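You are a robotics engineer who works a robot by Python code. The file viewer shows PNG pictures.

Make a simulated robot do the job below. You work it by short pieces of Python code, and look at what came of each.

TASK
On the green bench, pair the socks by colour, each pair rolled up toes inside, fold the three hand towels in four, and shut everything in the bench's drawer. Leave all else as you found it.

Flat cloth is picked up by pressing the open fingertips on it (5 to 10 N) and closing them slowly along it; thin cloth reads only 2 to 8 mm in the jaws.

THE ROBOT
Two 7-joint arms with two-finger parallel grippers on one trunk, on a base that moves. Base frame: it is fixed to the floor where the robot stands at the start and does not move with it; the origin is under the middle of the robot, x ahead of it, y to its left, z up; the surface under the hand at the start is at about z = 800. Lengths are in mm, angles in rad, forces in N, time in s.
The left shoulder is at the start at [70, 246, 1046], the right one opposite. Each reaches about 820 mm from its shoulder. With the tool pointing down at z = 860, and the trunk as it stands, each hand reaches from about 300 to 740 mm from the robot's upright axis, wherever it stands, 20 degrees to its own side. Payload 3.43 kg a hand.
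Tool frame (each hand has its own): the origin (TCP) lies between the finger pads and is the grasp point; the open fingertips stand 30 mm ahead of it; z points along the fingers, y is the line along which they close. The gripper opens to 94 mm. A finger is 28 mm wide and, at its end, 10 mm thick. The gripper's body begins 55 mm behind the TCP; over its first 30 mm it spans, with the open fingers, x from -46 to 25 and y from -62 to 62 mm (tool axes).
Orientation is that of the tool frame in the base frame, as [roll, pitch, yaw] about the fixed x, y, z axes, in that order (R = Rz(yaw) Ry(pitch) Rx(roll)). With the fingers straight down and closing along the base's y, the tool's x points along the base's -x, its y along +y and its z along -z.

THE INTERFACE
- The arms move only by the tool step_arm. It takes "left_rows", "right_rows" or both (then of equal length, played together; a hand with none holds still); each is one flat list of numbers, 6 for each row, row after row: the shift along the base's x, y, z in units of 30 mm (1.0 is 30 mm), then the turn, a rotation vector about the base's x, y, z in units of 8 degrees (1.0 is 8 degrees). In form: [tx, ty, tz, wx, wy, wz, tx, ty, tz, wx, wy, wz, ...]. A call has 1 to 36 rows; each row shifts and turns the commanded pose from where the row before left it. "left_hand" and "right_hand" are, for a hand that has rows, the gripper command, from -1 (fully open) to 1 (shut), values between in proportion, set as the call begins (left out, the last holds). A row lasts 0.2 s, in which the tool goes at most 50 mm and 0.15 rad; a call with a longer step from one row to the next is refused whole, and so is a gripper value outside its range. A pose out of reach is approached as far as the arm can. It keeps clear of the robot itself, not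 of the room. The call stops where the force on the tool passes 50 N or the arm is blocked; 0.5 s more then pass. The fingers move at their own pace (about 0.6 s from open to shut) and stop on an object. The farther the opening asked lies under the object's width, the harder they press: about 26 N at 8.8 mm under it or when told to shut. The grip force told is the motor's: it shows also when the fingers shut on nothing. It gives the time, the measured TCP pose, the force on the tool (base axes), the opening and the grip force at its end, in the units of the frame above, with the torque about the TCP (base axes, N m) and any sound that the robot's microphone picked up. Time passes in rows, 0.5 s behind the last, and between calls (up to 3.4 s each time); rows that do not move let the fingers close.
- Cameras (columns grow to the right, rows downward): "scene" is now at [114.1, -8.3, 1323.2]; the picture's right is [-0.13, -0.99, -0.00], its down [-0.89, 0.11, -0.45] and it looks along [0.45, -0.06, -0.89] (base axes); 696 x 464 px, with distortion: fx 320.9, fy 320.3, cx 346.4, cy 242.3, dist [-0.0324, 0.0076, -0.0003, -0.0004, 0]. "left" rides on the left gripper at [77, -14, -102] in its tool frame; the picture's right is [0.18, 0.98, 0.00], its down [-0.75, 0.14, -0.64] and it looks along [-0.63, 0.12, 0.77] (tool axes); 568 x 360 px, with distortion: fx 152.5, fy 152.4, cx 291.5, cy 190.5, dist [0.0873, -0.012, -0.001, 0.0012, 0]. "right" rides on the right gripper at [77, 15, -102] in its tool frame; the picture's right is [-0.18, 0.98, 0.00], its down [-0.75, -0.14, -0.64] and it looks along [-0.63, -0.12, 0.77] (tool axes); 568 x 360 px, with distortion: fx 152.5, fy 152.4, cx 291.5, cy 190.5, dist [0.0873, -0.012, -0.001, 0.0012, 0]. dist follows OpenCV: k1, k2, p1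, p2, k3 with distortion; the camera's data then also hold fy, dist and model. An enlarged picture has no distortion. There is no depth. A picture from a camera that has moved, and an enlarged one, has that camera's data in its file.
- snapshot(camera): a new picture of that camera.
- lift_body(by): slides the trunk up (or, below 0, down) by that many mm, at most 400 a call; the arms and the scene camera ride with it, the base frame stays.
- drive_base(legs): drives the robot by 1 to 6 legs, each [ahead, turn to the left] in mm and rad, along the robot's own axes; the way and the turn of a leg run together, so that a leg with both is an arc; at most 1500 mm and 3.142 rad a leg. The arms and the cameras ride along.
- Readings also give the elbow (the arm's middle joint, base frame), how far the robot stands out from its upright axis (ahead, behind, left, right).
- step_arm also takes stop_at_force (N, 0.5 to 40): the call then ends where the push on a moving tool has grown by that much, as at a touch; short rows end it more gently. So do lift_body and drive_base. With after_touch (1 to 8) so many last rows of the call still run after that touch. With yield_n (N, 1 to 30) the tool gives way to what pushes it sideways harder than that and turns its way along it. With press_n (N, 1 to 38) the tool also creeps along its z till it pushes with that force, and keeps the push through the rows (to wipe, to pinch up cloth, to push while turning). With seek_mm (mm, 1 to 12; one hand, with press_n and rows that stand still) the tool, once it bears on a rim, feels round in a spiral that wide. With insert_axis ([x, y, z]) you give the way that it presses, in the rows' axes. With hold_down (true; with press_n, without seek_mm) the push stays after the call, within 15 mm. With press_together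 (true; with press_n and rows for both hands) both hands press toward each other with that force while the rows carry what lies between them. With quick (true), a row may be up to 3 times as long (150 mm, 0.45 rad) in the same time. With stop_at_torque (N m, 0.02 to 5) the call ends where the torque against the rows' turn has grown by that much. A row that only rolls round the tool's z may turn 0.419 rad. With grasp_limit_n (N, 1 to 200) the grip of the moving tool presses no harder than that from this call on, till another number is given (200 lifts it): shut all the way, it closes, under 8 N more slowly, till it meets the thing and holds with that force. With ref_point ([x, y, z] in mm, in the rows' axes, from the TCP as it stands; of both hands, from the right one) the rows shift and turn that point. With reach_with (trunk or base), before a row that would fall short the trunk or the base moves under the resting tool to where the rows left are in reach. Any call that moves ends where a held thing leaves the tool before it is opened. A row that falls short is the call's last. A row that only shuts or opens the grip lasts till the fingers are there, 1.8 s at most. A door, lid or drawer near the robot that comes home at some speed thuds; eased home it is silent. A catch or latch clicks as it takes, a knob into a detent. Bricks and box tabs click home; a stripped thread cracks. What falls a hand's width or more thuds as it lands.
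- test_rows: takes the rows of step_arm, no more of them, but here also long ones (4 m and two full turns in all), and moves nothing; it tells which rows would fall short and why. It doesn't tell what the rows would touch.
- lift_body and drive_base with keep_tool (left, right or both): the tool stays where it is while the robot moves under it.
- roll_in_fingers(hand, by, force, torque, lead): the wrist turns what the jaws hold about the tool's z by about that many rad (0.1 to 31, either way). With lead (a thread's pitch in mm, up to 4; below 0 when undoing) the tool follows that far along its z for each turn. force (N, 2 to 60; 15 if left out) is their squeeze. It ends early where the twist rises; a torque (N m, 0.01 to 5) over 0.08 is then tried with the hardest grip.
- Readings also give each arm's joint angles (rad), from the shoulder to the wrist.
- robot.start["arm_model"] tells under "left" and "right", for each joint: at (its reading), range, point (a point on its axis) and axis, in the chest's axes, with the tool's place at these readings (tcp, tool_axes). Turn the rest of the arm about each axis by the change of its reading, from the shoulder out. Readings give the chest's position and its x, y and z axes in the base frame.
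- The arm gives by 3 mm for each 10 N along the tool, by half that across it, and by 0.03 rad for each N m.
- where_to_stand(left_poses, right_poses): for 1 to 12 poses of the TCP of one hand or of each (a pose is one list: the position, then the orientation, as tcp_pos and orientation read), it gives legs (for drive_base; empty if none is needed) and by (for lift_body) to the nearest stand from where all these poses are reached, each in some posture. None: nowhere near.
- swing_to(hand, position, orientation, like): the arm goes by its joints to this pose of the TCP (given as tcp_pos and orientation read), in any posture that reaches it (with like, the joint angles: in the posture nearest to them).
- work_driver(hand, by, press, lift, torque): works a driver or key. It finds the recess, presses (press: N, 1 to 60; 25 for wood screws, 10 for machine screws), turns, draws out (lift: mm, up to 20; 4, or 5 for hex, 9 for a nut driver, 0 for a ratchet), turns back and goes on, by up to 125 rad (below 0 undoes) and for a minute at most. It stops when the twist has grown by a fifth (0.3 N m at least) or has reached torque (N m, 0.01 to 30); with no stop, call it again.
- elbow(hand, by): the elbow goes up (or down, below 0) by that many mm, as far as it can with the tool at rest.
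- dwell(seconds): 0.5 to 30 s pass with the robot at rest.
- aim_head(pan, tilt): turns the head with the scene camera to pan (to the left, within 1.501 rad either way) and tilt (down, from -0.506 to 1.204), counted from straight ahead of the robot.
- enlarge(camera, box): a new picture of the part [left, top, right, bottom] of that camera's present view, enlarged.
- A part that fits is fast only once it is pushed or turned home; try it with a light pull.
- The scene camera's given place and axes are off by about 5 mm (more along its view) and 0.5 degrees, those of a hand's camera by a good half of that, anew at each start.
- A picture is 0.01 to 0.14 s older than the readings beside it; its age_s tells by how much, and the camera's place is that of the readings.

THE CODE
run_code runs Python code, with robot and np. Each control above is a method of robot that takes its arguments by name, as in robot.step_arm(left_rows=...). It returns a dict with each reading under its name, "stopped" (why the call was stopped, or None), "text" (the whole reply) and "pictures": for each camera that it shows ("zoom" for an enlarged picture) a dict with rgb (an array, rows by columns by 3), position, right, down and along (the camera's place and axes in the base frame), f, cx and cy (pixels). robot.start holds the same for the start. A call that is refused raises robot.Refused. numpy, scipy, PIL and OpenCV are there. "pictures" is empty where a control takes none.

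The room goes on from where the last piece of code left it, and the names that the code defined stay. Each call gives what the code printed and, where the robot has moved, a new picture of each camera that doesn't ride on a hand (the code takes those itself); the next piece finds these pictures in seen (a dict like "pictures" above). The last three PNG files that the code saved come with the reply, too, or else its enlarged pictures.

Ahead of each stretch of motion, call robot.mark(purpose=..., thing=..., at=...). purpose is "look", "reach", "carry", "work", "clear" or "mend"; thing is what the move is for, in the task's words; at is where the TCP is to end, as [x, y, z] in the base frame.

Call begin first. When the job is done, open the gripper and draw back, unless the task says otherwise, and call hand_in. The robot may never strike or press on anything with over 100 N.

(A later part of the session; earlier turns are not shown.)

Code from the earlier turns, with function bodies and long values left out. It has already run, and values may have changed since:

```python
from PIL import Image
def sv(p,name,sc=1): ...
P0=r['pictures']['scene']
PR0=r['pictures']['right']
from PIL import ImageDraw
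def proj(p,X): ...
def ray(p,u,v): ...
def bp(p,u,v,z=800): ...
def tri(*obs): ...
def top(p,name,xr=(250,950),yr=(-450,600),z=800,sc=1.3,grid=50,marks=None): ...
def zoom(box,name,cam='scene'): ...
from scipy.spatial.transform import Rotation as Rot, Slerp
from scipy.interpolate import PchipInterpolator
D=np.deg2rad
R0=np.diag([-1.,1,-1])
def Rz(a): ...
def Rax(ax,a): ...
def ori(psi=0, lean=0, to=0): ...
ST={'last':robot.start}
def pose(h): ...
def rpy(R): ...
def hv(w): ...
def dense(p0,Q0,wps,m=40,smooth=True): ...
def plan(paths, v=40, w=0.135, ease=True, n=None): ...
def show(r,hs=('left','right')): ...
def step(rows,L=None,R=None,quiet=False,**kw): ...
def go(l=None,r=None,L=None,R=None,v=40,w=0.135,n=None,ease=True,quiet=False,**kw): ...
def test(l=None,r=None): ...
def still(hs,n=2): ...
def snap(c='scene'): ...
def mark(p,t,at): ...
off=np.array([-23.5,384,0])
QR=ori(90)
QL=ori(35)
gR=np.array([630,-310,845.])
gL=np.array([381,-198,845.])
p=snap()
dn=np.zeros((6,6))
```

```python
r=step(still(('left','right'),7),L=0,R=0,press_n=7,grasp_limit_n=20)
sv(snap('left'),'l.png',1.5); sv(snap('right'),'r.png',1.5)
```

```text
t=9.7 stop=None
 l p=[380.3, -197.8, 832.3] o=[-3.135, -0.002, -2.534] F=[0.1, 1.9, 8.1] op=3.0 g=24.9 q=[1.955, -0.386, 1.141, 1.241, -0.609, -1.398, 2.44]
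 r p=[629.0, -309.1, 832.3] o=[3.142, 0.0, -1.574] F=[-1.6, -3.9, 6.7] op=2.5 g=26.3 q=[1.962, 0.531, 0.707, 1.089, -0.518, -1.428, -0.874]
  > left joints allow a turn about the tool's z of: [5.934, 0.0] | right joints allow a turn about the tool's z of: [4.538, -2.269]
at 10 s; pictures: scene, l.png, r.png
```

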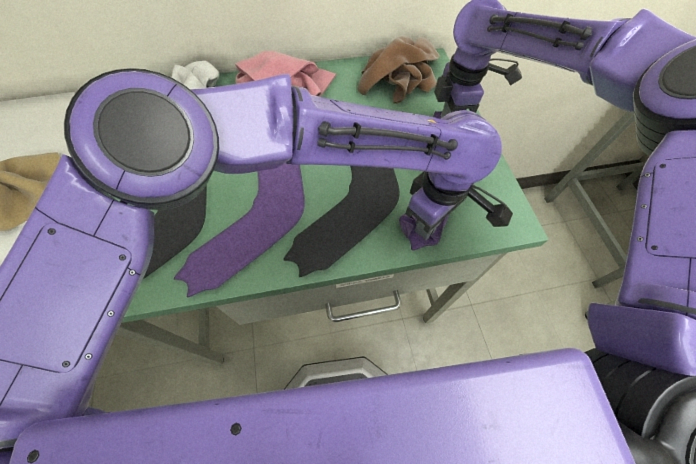

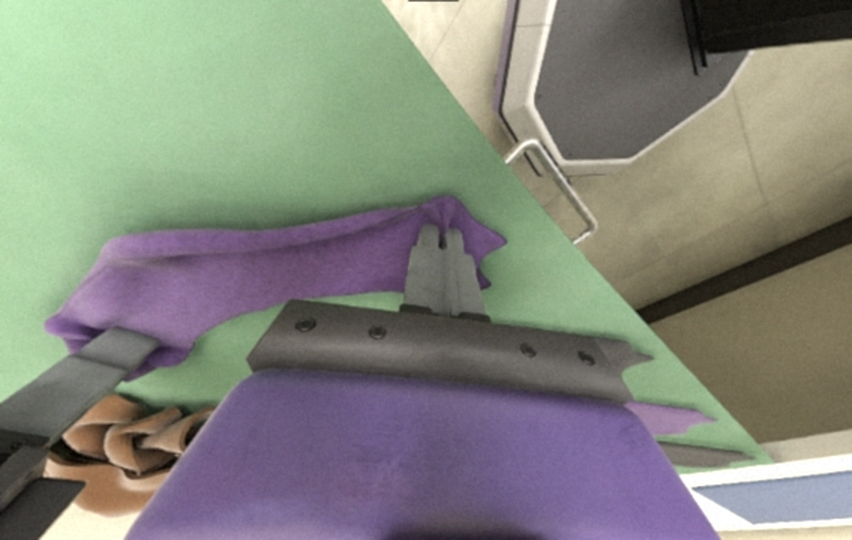

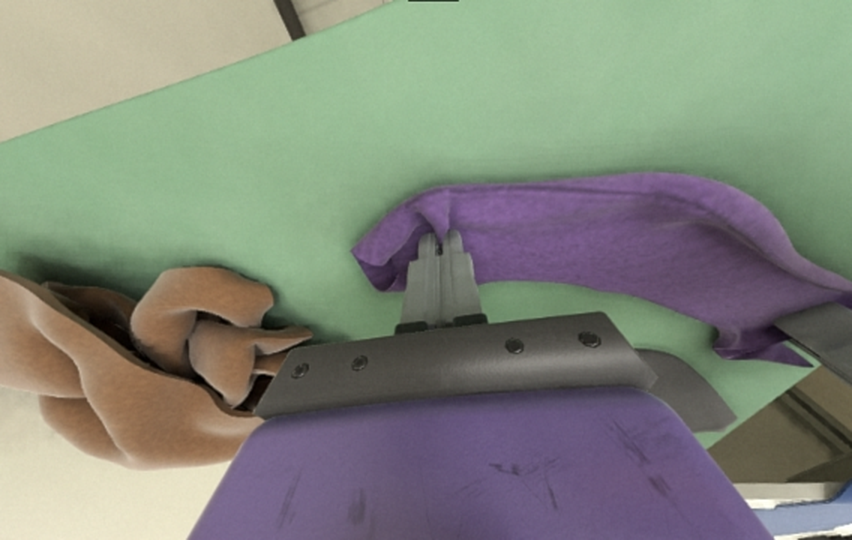

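```python
fd=np.array([np.cos(D(-55)),np.sin(D(-55)),0])
sl=22*fd; sr=np.array([-22.,0,0])
bL=np.array([381,-198,0.])+sl; bR=np.array([630,-310,0.])+sr
mark('carry','purple sock',bR+off+[0,0,838])
def at(b,f,z): return b+off*f+[0,0,z]
r=go(l=[(at(bL,0.02,900),QL),(at(bL,0.25,950),QL),(at(bL,0.85,945),QL)],r=[(at(bR,0.02,900),QR),(at(bR,0.25,950),QR),(at(bR,0.85,945),QR)],v=32)
p=snap(); sv(snap('left'),'l.png',1.5); sv(snap('right'),'r.png',1.5); sv(p,'s.png',2)
```

```text
t=13.1 stop=None
 l p=[374.0, 110.0, 941.4] o=[3.136, 0.0, -2.529] F=[0.2, 1.5, -0.9] op=2.9 g=24.4 q=[2.208, 0.747, 1.213, 2.176, -0.623, -1.688, 2.433]
 r p=[588.4, 15.5, 940.2] o=[3.138, -0.002, -1.565] F=[0.2, -5.7, -2.6] op=2.5 g=26.0 q=[2.08, -0.108, 0.857, 0.904, -0.183, -1.667, -0.34]
  > left joints allow a turn about the tool's z of: [6.283, -1.396] | right joints allow a turn about the tool's z of: [2.443, -2.967]
at 13 s; pictures: scene, l.png, r.png, s.png
```

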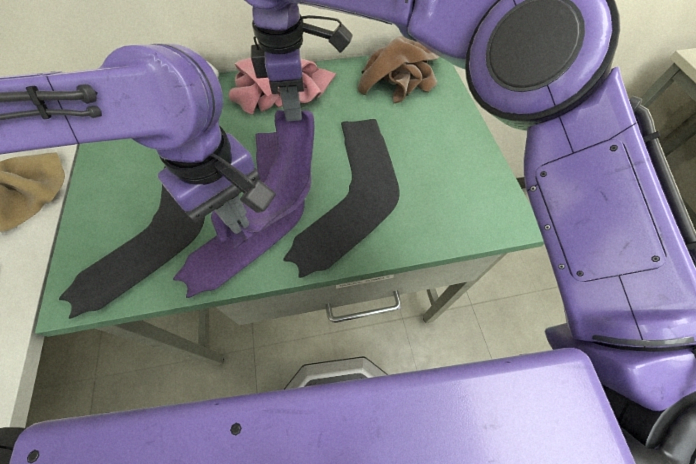

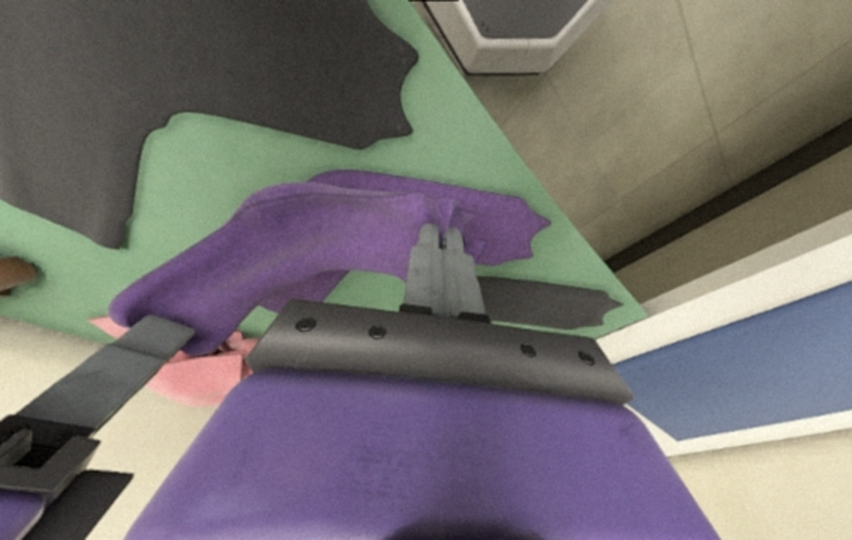

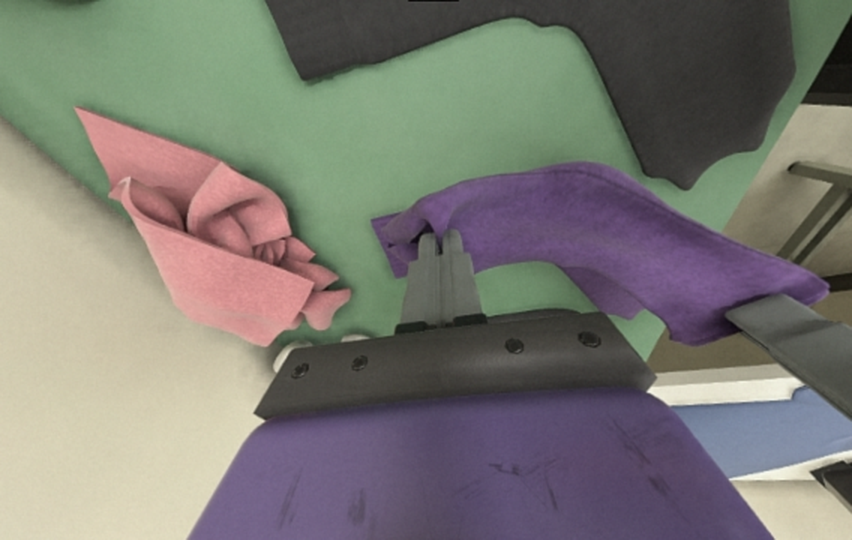

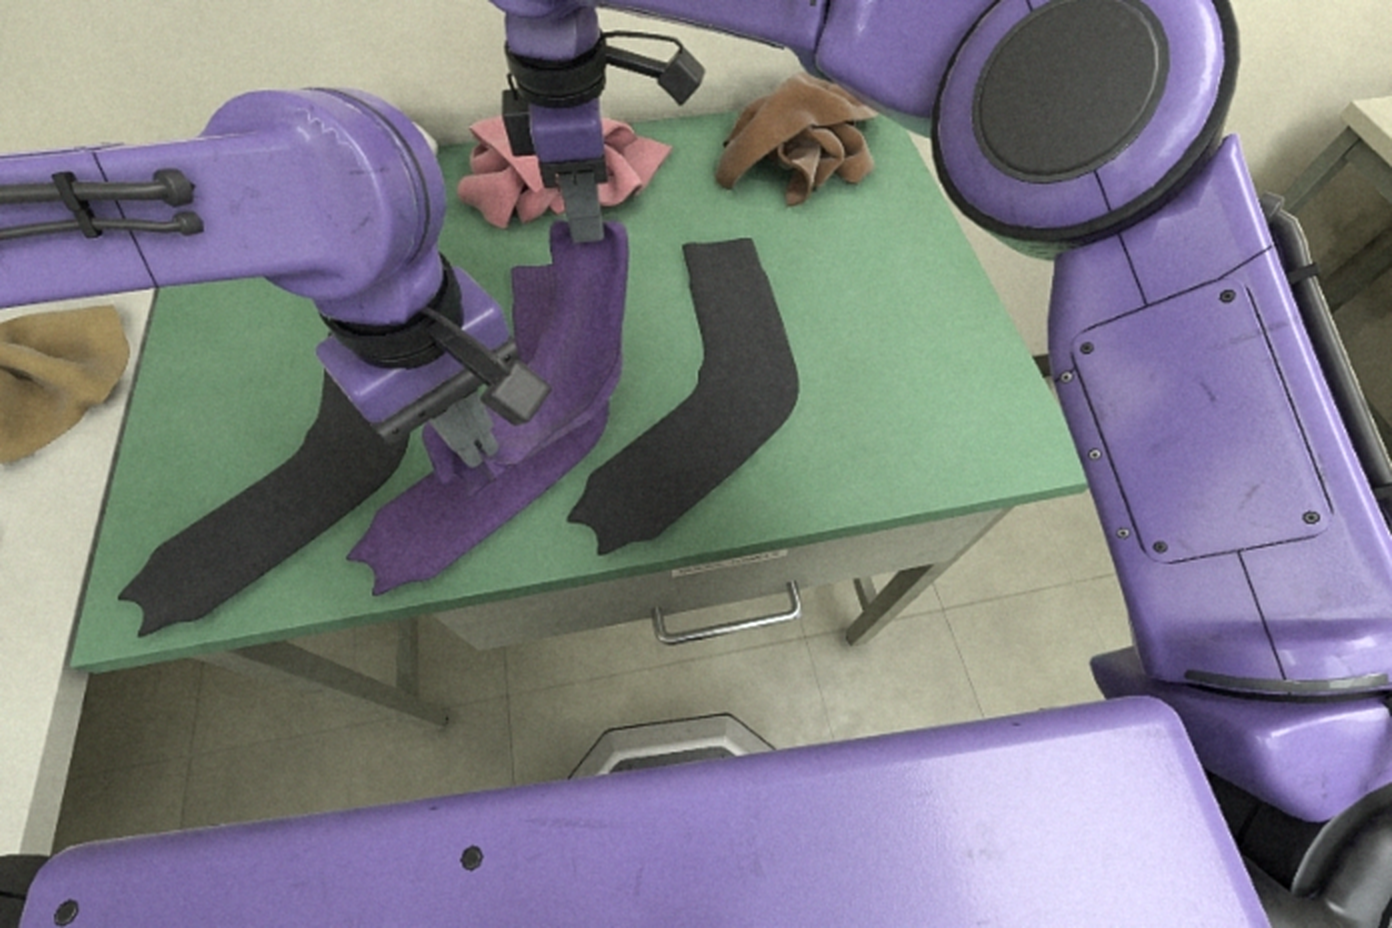

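```python
QRb=ori(90,6,90)
r=go(l=[(at(bL-0.8*sl,0.96,888),QL),(at(bL+0.1*sl,1,843),QL)],r=[(at(bR-0.8*sr,0.96,888),QRb),(at(bR+0.1*sr,1,843),QRb)],v=20)
p=snap(); sv(snap('left'),'l.png',1.5); sv(snap('right'),'r.png',1.5); top(p,'t.png',xr=(280,720),yr=(-200,400),z=803,sc=2)
```

```text
t=15.4 stop=None
 l p=[371.9, 166.4, 843.4] o=[3.136, 0.002, -2.529] F=[-0.1, 1.5, 0.2] op=2.9 g=24.3 q=[2.021, 0.948, 1.075, 2.295, -0.991, -1.569, 2.344]
 r p=[582.8, 73.9, 843.0] o=[-3.14, 0.106, -1.574] F=[0.3, -5.4, -2.0] op=2.5 g=25.6 q=[1.897, -0.218, 0.817, 0.843, -0.269, -1.391, -0.408]
  > left joints allow a turn about the tool's z of: [5.585, -2.269] | right joints allow a turn about the tool's z of: [2.269, -2.793]
at 16 s; pictures: scene, l.png, r.png, t.png
```

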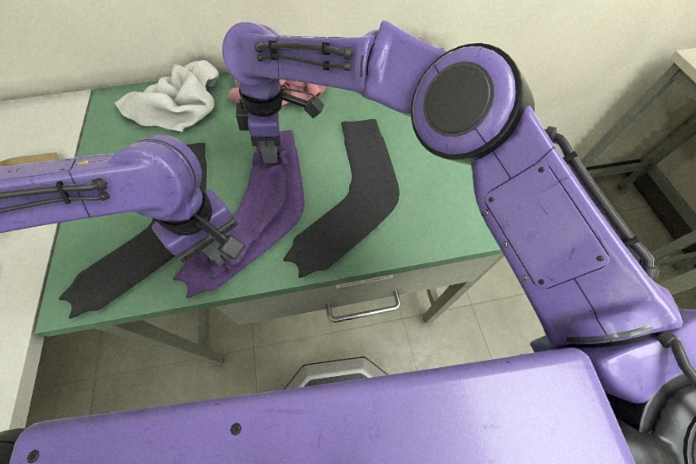

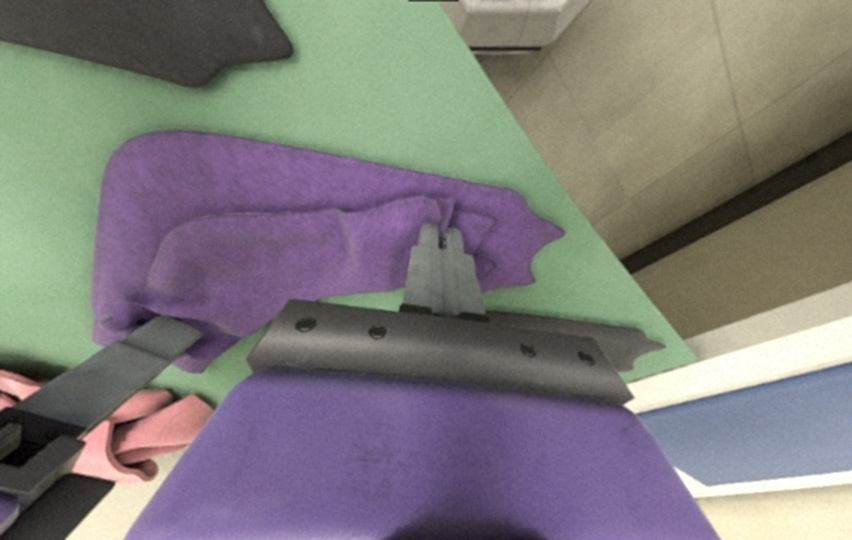

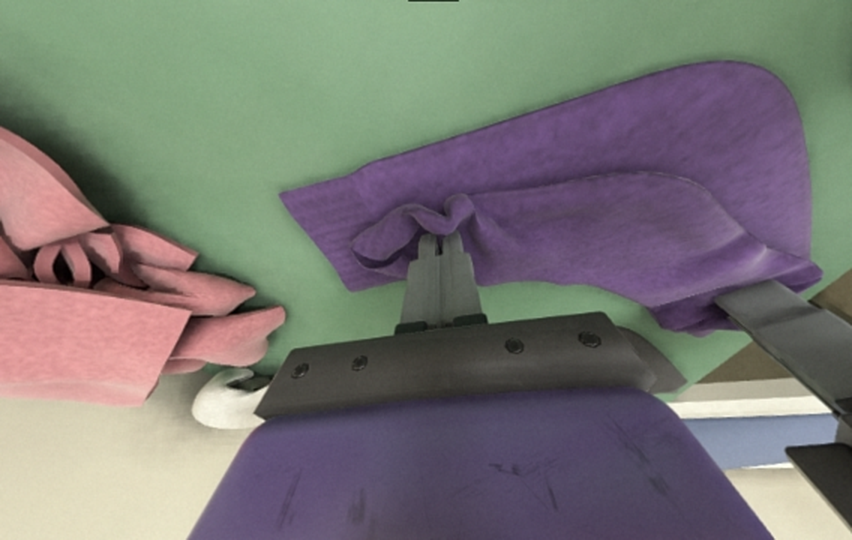

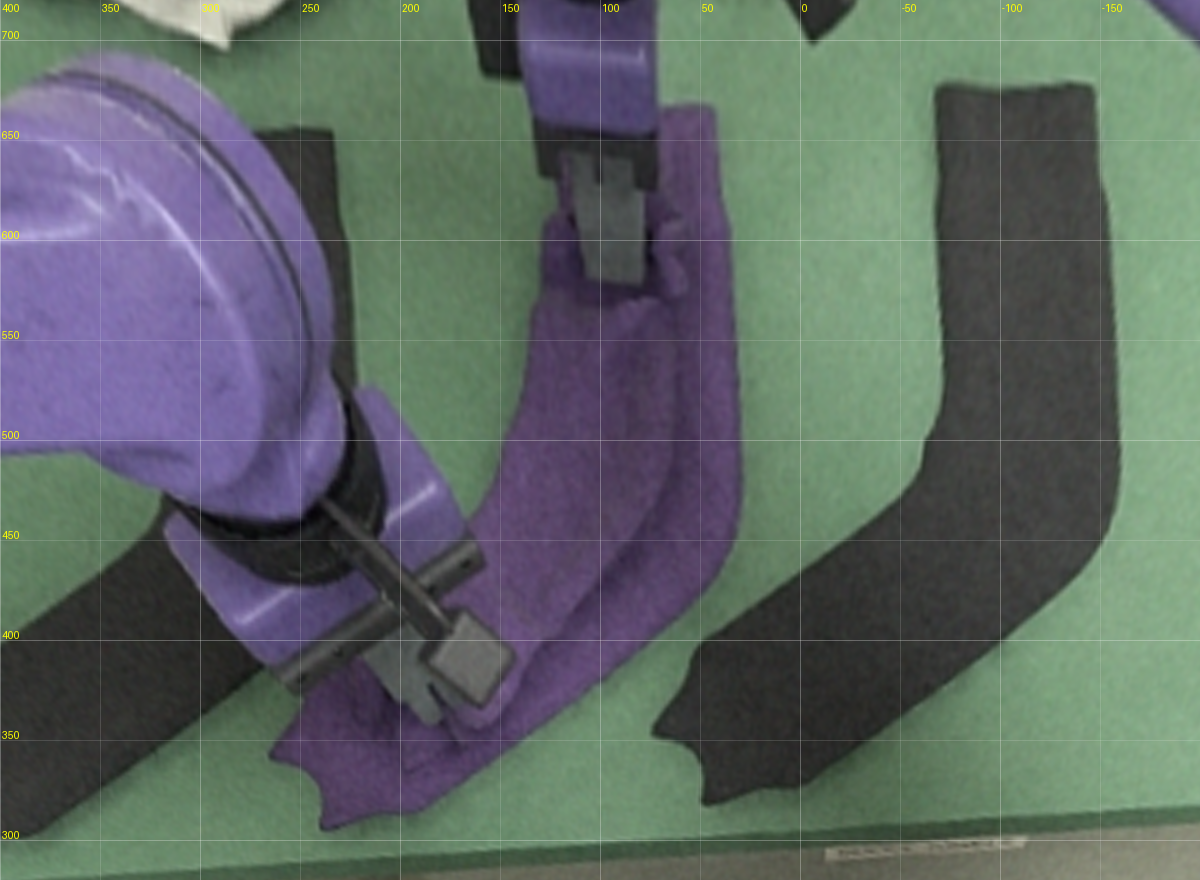

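```python
show(ST['last'])
Za=zoom([165,120,335,300],'z1.png')
Zb=zoom([40,70,400,270],'z2.png','left')
Zc=zoom([170,20,568,260],'z3.png','right')
```

```text
t=15.4 stop=None
 l p=[371.9, 166.4, 843.4] o=[3.136, 0.002, -2.529] F=[-0.1, 1.5, 0.2] op=2.9 g=24.3 q=[2.021, 0.948, 1.075, 2.295, -0.991, -1.569, 2.344]
 r p=[582.8, 73.9, 843.0] o=[-3.14, 0.106, -1.574] F=[0.3, -5.4, -2.0] op=2.5 g=25.6 q=[1.897, -0.218, 0.817, 0.843, -0.269, -1.391, -0.408]
  > left joints allow a turn about the tool's z of: [5.585, -2.269] | right joints allow a turn about the tool's z of: [2.269, -2.793]
at 16 s; pictures: z1.png, z2.png, z3.png
```

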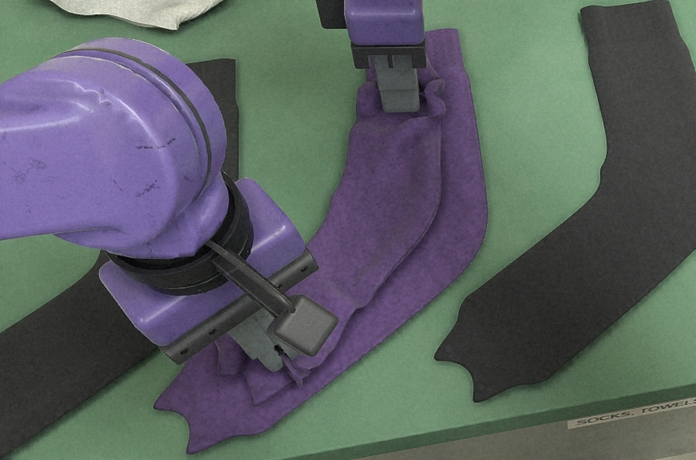

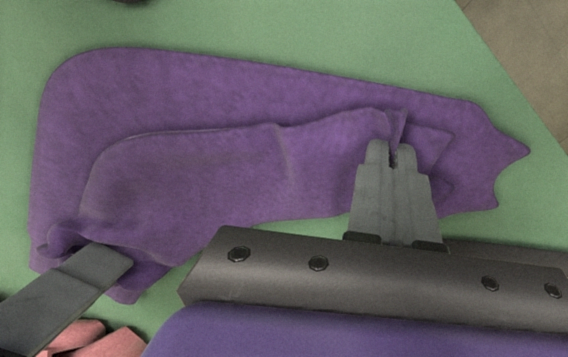

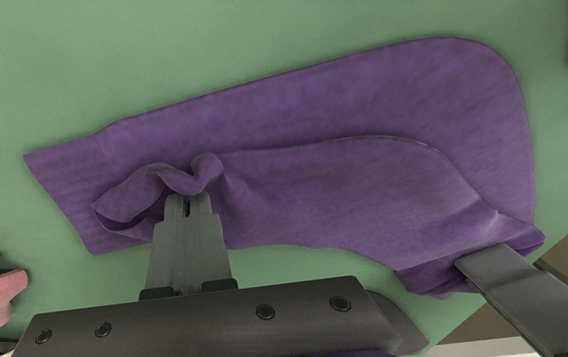

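```python
sh=np.array([-3,-13,0.])
eL=at(bL-0.75*sl,1,0)+sh; eR=at(bR-0.75*sr,1,0)+sh
mark('carry','purple sock',eR+[0,0,837])
r=go(l=[(eL+[3,0,856],QL),(eL+[0,0,837],QL)],r=[(eR+[-4,2,856],QRb),(eR+[0,0,837],QRb)],v=12)
mark('clear','purple sock',eR+[0,0,880])
r=step(still(('left','right'),4),L=54,R=54)
sv(snap('left'),'l.png',1.5); sv(snap('right'),'r.png',1.5); Za=zoom([165,120,335,300],'z1.png')
```

```text
t=17.0 stop=None
 l p=[356.9, 168.3, 837.1] o=[-3.14, -0.003, -2.529] F=[1.2, 1.3, 0.5] op=2.9 g=24.5 q=[2.028, 0.976, 1.047, 2.349, -1.028, -1.545, 2.36]
 r p=[597.3, 61.4, 837.5] o=[-3.141, 0.106, -1.574] F=[-1.3, -5.6, -0.7] op=2.5 g=25.9 q=[1.854, -0.216, 0.805, 0.768, -0.258, -1.421, -0.45]
  > left joints allow a turn about the tool's z of: [5.585, -2.269] | right joints allow a turn about the tool's z of: [2.793, -2.793]
t=18.6 stop=None
 l p=[356.9, 168.4, 837.0] o=[-3.14, -0.003, -2.529] F=[0.4, 1.6, -0.3] op=54.2 g=0.0 q=[2.03, 0.977, 1.047, 2.351, -1.028, -1.545, 2.36]
 r p=[597.6, 61.5, 836.8] o=[-3.141, 0.106, -1.574] F=[-0.1, -5.6, -1.5] op=53.4 g=0.1 q=[1.854, -0.216, 0.805, 0.766, -0.258, -1.421, -0.45]
  > left joints allow a turn about the tool's z of: [5.585, -2.269] | right joints allow a turn about the tool's z of: [2.793, -2.793]
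at 19 s; pictures: scene, l.png, r.png, z1.png
```

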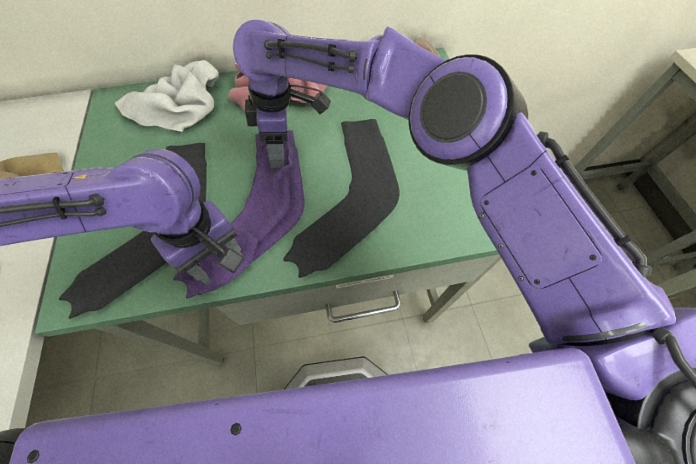

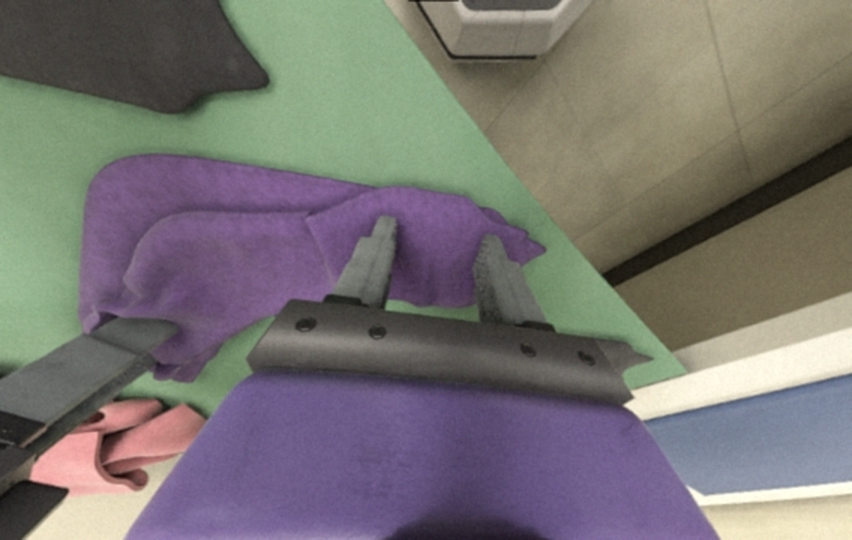

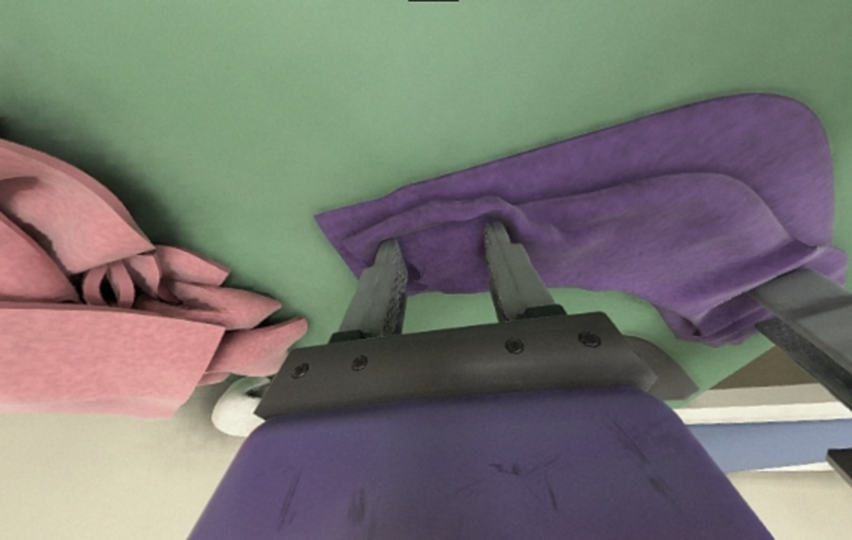

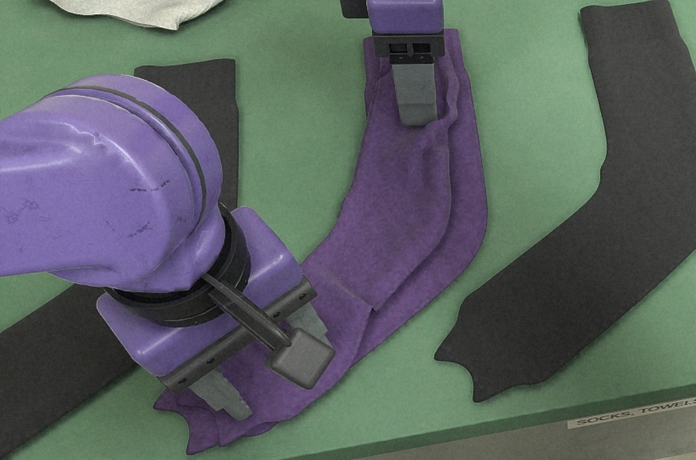

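```python
PL2=snap('left');PR2=snap('right');P2=snap()
def tips(h,op=None,p=None,Q=None):
    if p is None: p,Q=pose(h)
    op=ST['last'][h+'_opening'] if op is None else op
    return np.array([p+Q@np.array([sx*14,sy*(op/2+t),30]) for sy in(-1,1) for t in (0,10) for sx in(-1,1)])
def overlay(p,pts,name,sc=2):
    im=Image.fromarray(np.asarray(p['rgb']).astype(np.uint8)); im=im.resize((int(im.width*sc),int(im.height*sc)),Image.LANCZOS); d=ImageDraw.Draw(im)
    for u,v in (proj(p,pts)+0.5)*sc-0.5: d.ellipse([u-2,v-2,u+2,v+2],outline=(255,255,0))
    im.save(name)
allt=np.r_[tips('left'),tips('right')]
overlay(Za,allt,'a.png')
a=top(PL2,'b1.png',xr=(270,520),yr=(0,330),z=803,sc=2); b=top(P2,'b2.png',xr=(270,520),yr=(0,330),z=803,sc=2)
c=top(PR0,'b3.png',xr=(270,520),yr=(-330,0),z=803,sc=2); d=top(P0,'b4.png',xr=(270,520),yr=(-330,0),z=803,sc=2)
def mont(names,out,cols=2):
    ims=[Image.open(n).convert('RGB') for n in names]; w=max(i.width for i in ims);h=max(i.height for i in ims)
    M=Image.new('RGB',(w*cols,h*int(np.ceil(len(ims)/cols))))
    for k,i in enumerate(ims): M.paste(i,((k%cols)*w,(k//cols)*h))
    M.save(out)
top(PR2,'b5.png',xr=(480,730),yr=(-170,160),z=803,sc=2); top(P0,'b6.png',xr=(480,730),yr=(-170,160),z=803,sc=2)
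mont(['b1.png','b2.png','b3.png','b4.png','b5.png','b6.png'],'m.png'); overlay(Za,allt,'a.png'); overlay(PL2,tips('left'),'c.png')
```

```text
at 19 s; pictures: m.png, a.png, c.png
```

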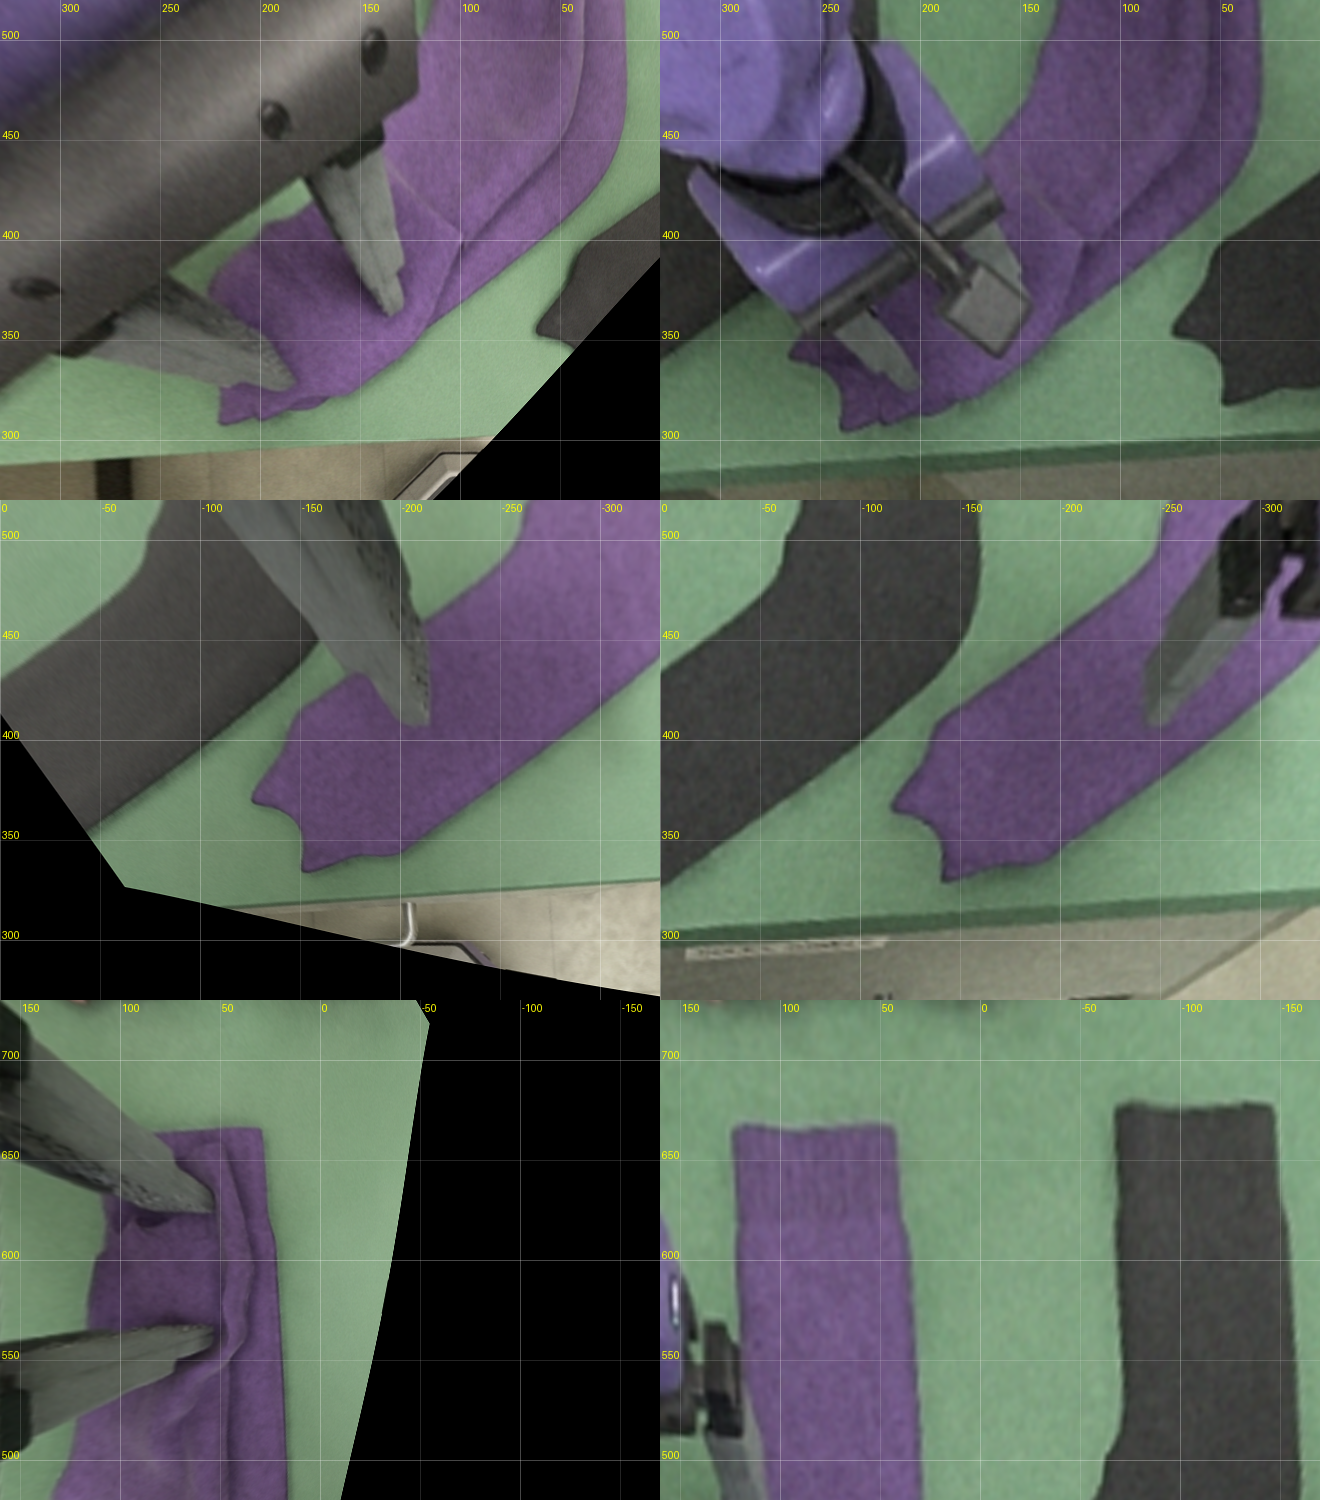

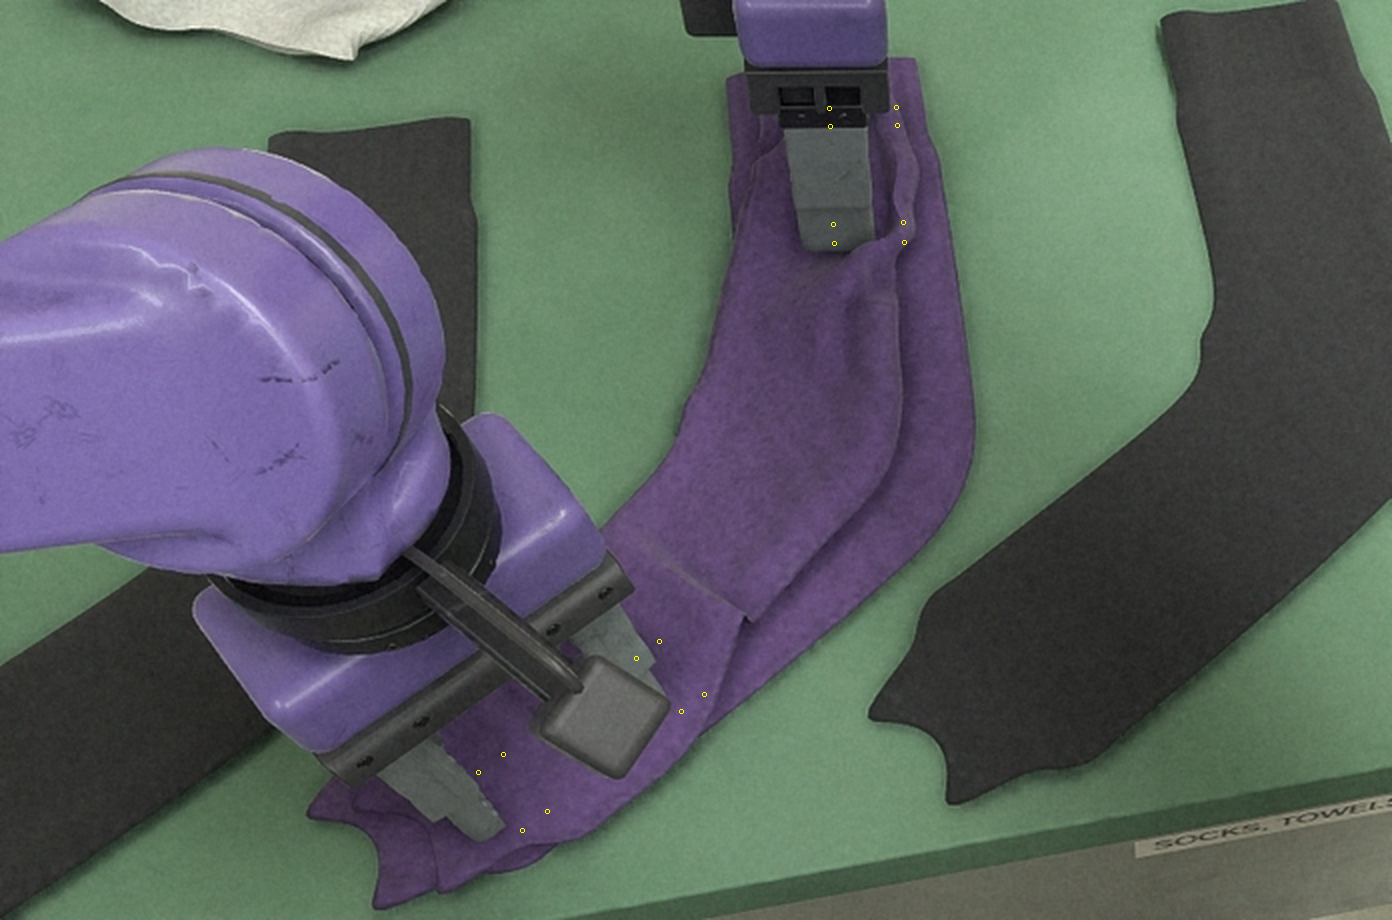

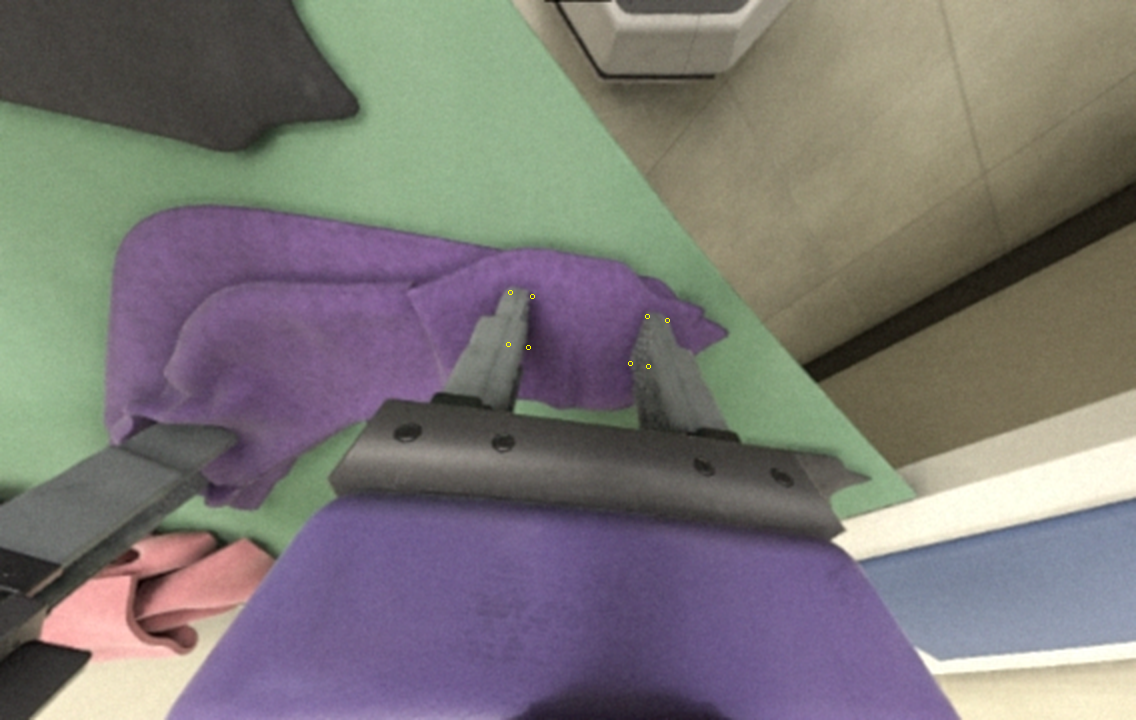

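```python
from scipy.optimize import least_squares
def reb(p,xy,z0,z): 
    u,v=proj(p,[xy[0],xy[1],z0]); return (u,v),bp(p,u,v,z)
obs=[]
for ps,s_,ph,h_,z in [(P2,(305,239.5),PL2,(308.5,220.5),801),(P2,(354.5,74),PL2,(353.5,61.5),801),(P0,(367,-115.5),PR0,(370.5,-126),801),(P0,(329.5,-141),PR0,(334.5,-151),801),(P0,(668,43),PR2,(665.5,29),804)]:
    uv,_=reb(ps,s_,803,z); _,X=reb(ph,h_,803,z); obs.append((ps,X,np.array(uv),0.8))
tr=tips('right'); tl=tips('left')
pr=proj(Za,allt)*2+0.5
def near(uv): return allt[np.argmin(np.linalg.norm(pr-uv,axis=1))]
obs.append((Za,(near([834,243])+near([904,242]))/2,np.array([838,250])/2-.25,1.2))
obs.append((Za,(near([522,830])+near([547,811]))/2,np.array([492.5,833.5])/2-.25,1.5))
def corr(p,c):
    q=dict(p); A=np.array([p['right'],p['down'],p['along']]).T
    q['position']=np.array(p['position'])+A@c[:3]; B=A@Rot.from_rotvec(c[3:]).as_matrix()
    q['right'],q['down'],q['along']=B.T; return q
def res(c): return np.r_[np.concatenate([(proj(corr(p,c),X)-uv)/s for p,X,uv,s in obs]),c[:3]/[6,6,9],c[3:]/0.011]
sol=least_squares(res,np.zeros(6),x_scale=[1,1,1,.002,.002,.002]); CS=sol.x; print(CS.round(4),res(CS).round(1))
def snap(c='scene'):
    p=robot.snapshot(camera=c)['pictures'][c]; return corr(p,CS) if c=='scene' else p
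def zoom(box,name,cam='scene'):
    p=robot.enlarge(camera=cam,box=[int(b) for b in box])['pictures']['zoom']
    if name: sv(p,name)
    return corr(p,CS) if cam=='scene' else p
P0c=corr(P0,CS)
for n,(u,v) in dict(fl=(35.5,332),fr=(548,240),br=(443,47.5)).items(): print(n,bp(P0c,u,v,798))
top(snap(),'t.png',xr=(270,720),yr=(-200,400),z=803,sc=2)
def dv(a): return np.array([np.cos(D(a)),np.sin(D(a)),0])
for h,psi in (('l',90),('r',90),('r',-90)):
  for a,P_ in ((-55,[345,200,830]),(-55,[400,130,830]),(-25,[450,85,840]),(0,[540,70,840])):
    print(h,psi,a,P_)
    P_=np.array(P_,float)
    test(**{h:[(P_+[0,0,60],ori(a+psi,15,a)),(P_-15*dv(a),ori(a+psi,30,a)),(P_+50*dv(a)+[0,0,50],ori(a+psi,-15,a)),(P_+115*dv(a)+[0,0,15],ori(a+psi,-55,a))]})
  break
```

```text
[ 3.3633e+00  1.8824e+00  1.0260e+01  9.2000e-03  1.1700e-02 -1.6000e-03] [ 1.7  0.   1.   2.3 -0.7 -0.1 -0.8 -0.7  1.   0.7 -0.1 -1.5 -1.3  0.1
  0.6  0.3  1.1  0.8  1.1 -0.1]
fl [281.12702803 461.03943352 798.        ]
fr [ 336.76872747 -423.27198547  798.        ]
br [ 933.15298196 -388.9027684   798.        ]
l 90 -55 [345, 200, 830]
left hand would fall short: row 1, 2, 3 (row 1: joint 4 at its end (1 is at the shoulder); short by 7.0 mm and 0.035 rad; another posture of the arm reaches the last pose; with reach_with the robot looks for a place from which the rows are in reach)
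l 90 -55 [400, 130, 830]
left hand would fall short: row 4 (row 4: the arm would meet the other arm; short by 69.0 mm and 0.663 rad; the last pose is in reach with the trunk moved by 50.0 mm; with reach_with the robot looks for a place from which the rows are in reach)
l 90 -25 [450, 85, 840]
left hand would fall short: row 3, 4 (row 3: the arm would meet the robot's body; short by 18.0 mm and 0.157 rad; no clear posture reaches the last pose from here; it does with the base 200.0 mm ahead and 0.0 to the left; with reach_with the robot looks for a place from which the rows are in reach)
l 90 0 [540, 70, 840]
left hand would fall short: row 1, 2, 3, 4 (row 1: the arm would meet the other arm; short by 22.0 mm and 0.105 rad; no clear posture reaches the last pose from here; it does with the base 300.0 mm ahead and 0.0 to the left; with reach_with the robot looks for a place from which the rows are in reach)
at 19 s; pictures: scene, t.png
```

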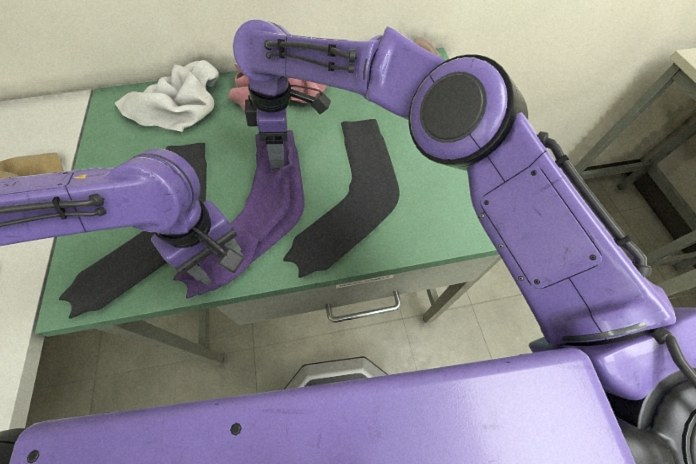

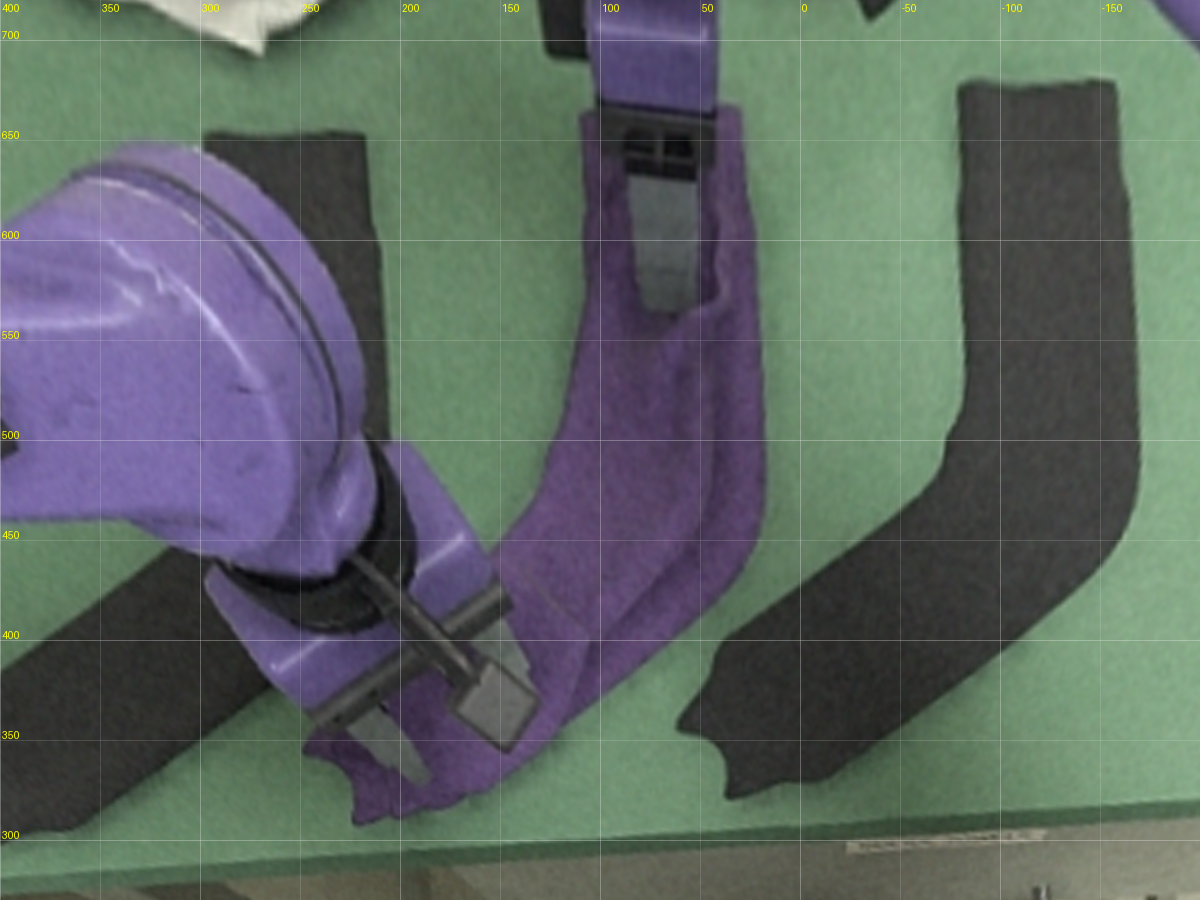

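```python
AM=robot.start['arm_model']
def rodr(a,t):
    K=np.array([[0,-a[2],a[1]],[a[2],0,-a[0]],[-a[1],a[0],0]]); return np.eye(3)+np.sin(t)*K+(1-np.cos(t))*K@K
AMn={h:dict(ax=np.array(m['axis'])/np.linalg.norm(m['axis'],axis=1)[:,None],pt=np.array(m['point']),at=np.array(m['at']),tcp=np.array(m['tcp']),Q=np.array(m['tool_axes']).T,rg=np.array(m['range'])) for h,m in AM.items()}
def fk(h,q):
    m=AMn[h];R=np.eye(3);t=np.zeros(3);A=[];P=[]
    for i in range(7):
        A.append(R@m['ax'][i]);P.append(R@m['pt'][i]+t)
        Ri=rodr(m['ax'][i],q[i]-m['at'][i]); t=R@(m['pt'][i]-Ri@m['pt'][i])+t; R=R@Ri
    return R@m['tcp']+t,R@m['Q'],np.array(A),np.array(P)
def ik(h,p,Q,q0,base=None,it=60):
    # base=(x,y,heading deg,chest z)
    if base is None: base=curbase()
    B=Rz(base[2]); p=B.T@(np.array(p,float)-[base[0],base[1],base[3]]); Q=B.T@Q
    q=np.array(q0,float); rg=AMn[h]['rg']
    for k in range(it):
        t,R,A,P=fk(h,q); e=np.r_[(p-t)/300,Rot.from_matrix(Q@R.T).as_rotvec()]
        if np.linalg.norm(e)<1e-3: break
        J=np.r_[np.cross(A,t-P).T/300,A.T]
        W=np.ones(7)
        for _ in range(2):
            dq=W*(J.T@np.linalg.solve((J*W)@J.T+2e-3*np.eye(6),e))
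            W=np.where(((q<=rg[:,0]+.031)&(dq<0))|((q>=rg[:,1]-.031)&(dq>0)),1e-4,W)
        q=np.clip(q+dq*min(1,0.3/np.abs(dq).max()),rg[:,0]+.03,rg[:,1]-.03)
    return q,np.linalg.norm(e[:3])*300,np.linalg.norm(e[3:]),(B@P.T).T+[base[0],base[1],base[3]]
def curbase():
    r=ST['last']; c=r['chest position']; return (c[0],c[1],np.rad2deg(r['robot x, y, heading'][2]),c[2])
def sim(h,wps,base=None,q0=None,verbose=True):
    q=np.array(ST['last'][h+'_joint angles'] if q0 is None else q0); out=[]
    for p,Q in wps:
        q,ep,er,P=ik(h,p,Q,q,base); out.append((ep,er,q.copy(),P[3]))
        if verbose: print('  ',h[0],np.round(p),'err %.0f %.2f'%(ep,er),q.round(2),'elbow',P[3].round())
    return out
print(fk('left',ST['last']['left_joint angles'])[0]+ST['last']['chest position'])
flips=((-55,[335,215,830],75),(-55,[365,175,830],100),(-42,[410,115,835],120),(-14,[465,80,835],135),(0,[545,65,835],140))
for base in [(0,0,0,1046),(0,0,0,1146),(0,0,25,1046),(0,0,25,1120),(50,20,25,1120)]:
  for h in('left','right'):
    s=''
    for a,P_,L_ in flips:
        P_=np.array(P_,float)
        o=sim(h,[(P_+[0,0,60],ori(a+90,10,a)),(P_-15*dv(a),ori(a+90,25,a)),(P_+L_/2*dv(a)+[0,0,50],ori(a+90,-10,a)),(P_+L_*dv(a)+[0,0,15],ori(a+90,-45,a))],base,robot.start[h+'_joint angles'],False)
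        s+=' | '+' '.join('%.0f'%(x[0]+300*x[1]) for x in o)
    print(base,h,s)
```

```text
[357.0598978  168.71024908 837.26367623]
(0, 0, 0, 1046) left  | 15 48 0 0 | 0 20 0 0 | 0 0 0 0 | 0 0 0 89 | 0 0 0 224
(0, 0, 0, 1046) right  | 40 111 0 0 | 0 44 0 0 | 0 0 0 0 | 0 0 0 116 | 0 0 75 242
(0, 0, 0, 1146) left  | 7 3 0 0 | 0 0 0 0 | 0 0 0 5 | 0 0 0 126 | 0 13 0 209
(0, 0, 0, 1146) right  | 42 133 0 0 | 0 66 0 0 | 0 0 0 0 | 0 0 0 118 | 0 0 67 236
(0, 0, 25, 1046) left  | 0 0 0 0 | 0 0 0 43 | 0 0 0 155 | 0 0 44 247 | 0 0 127 322
(0, 0, 25, 1046) right  | 0 0 0 0 | 0 0 0 0 | 0 0 0 0 | 0 0 0 0 | 0 0 0 126
(0, 0, 25, 1120) left  | 0 0 0 0 | 0 0 0 46 | 0 0 0 158 | 0 0 44 256 | 0 0 128 328
(0, 0, 25, 1120) right  | 0 0 0 0 | 0 0 0 0 | 0 0 0 0 | 0 0 0 0 | 0 0 0 128
(50, 20, 25, 1120) left  | 0 0 0 0 | 0 0 0 27 | 0 0 0 133 | 0 24 0 215 | 0 28 90 282
(50, 20, 25, 1120) right  | 0 0 0 0 | 0 0 0 0 | 0 0 0 0 | 0 0 0 0 | 0 0 0 59
at 19 s; pictures: none, as the robot has not moved
```

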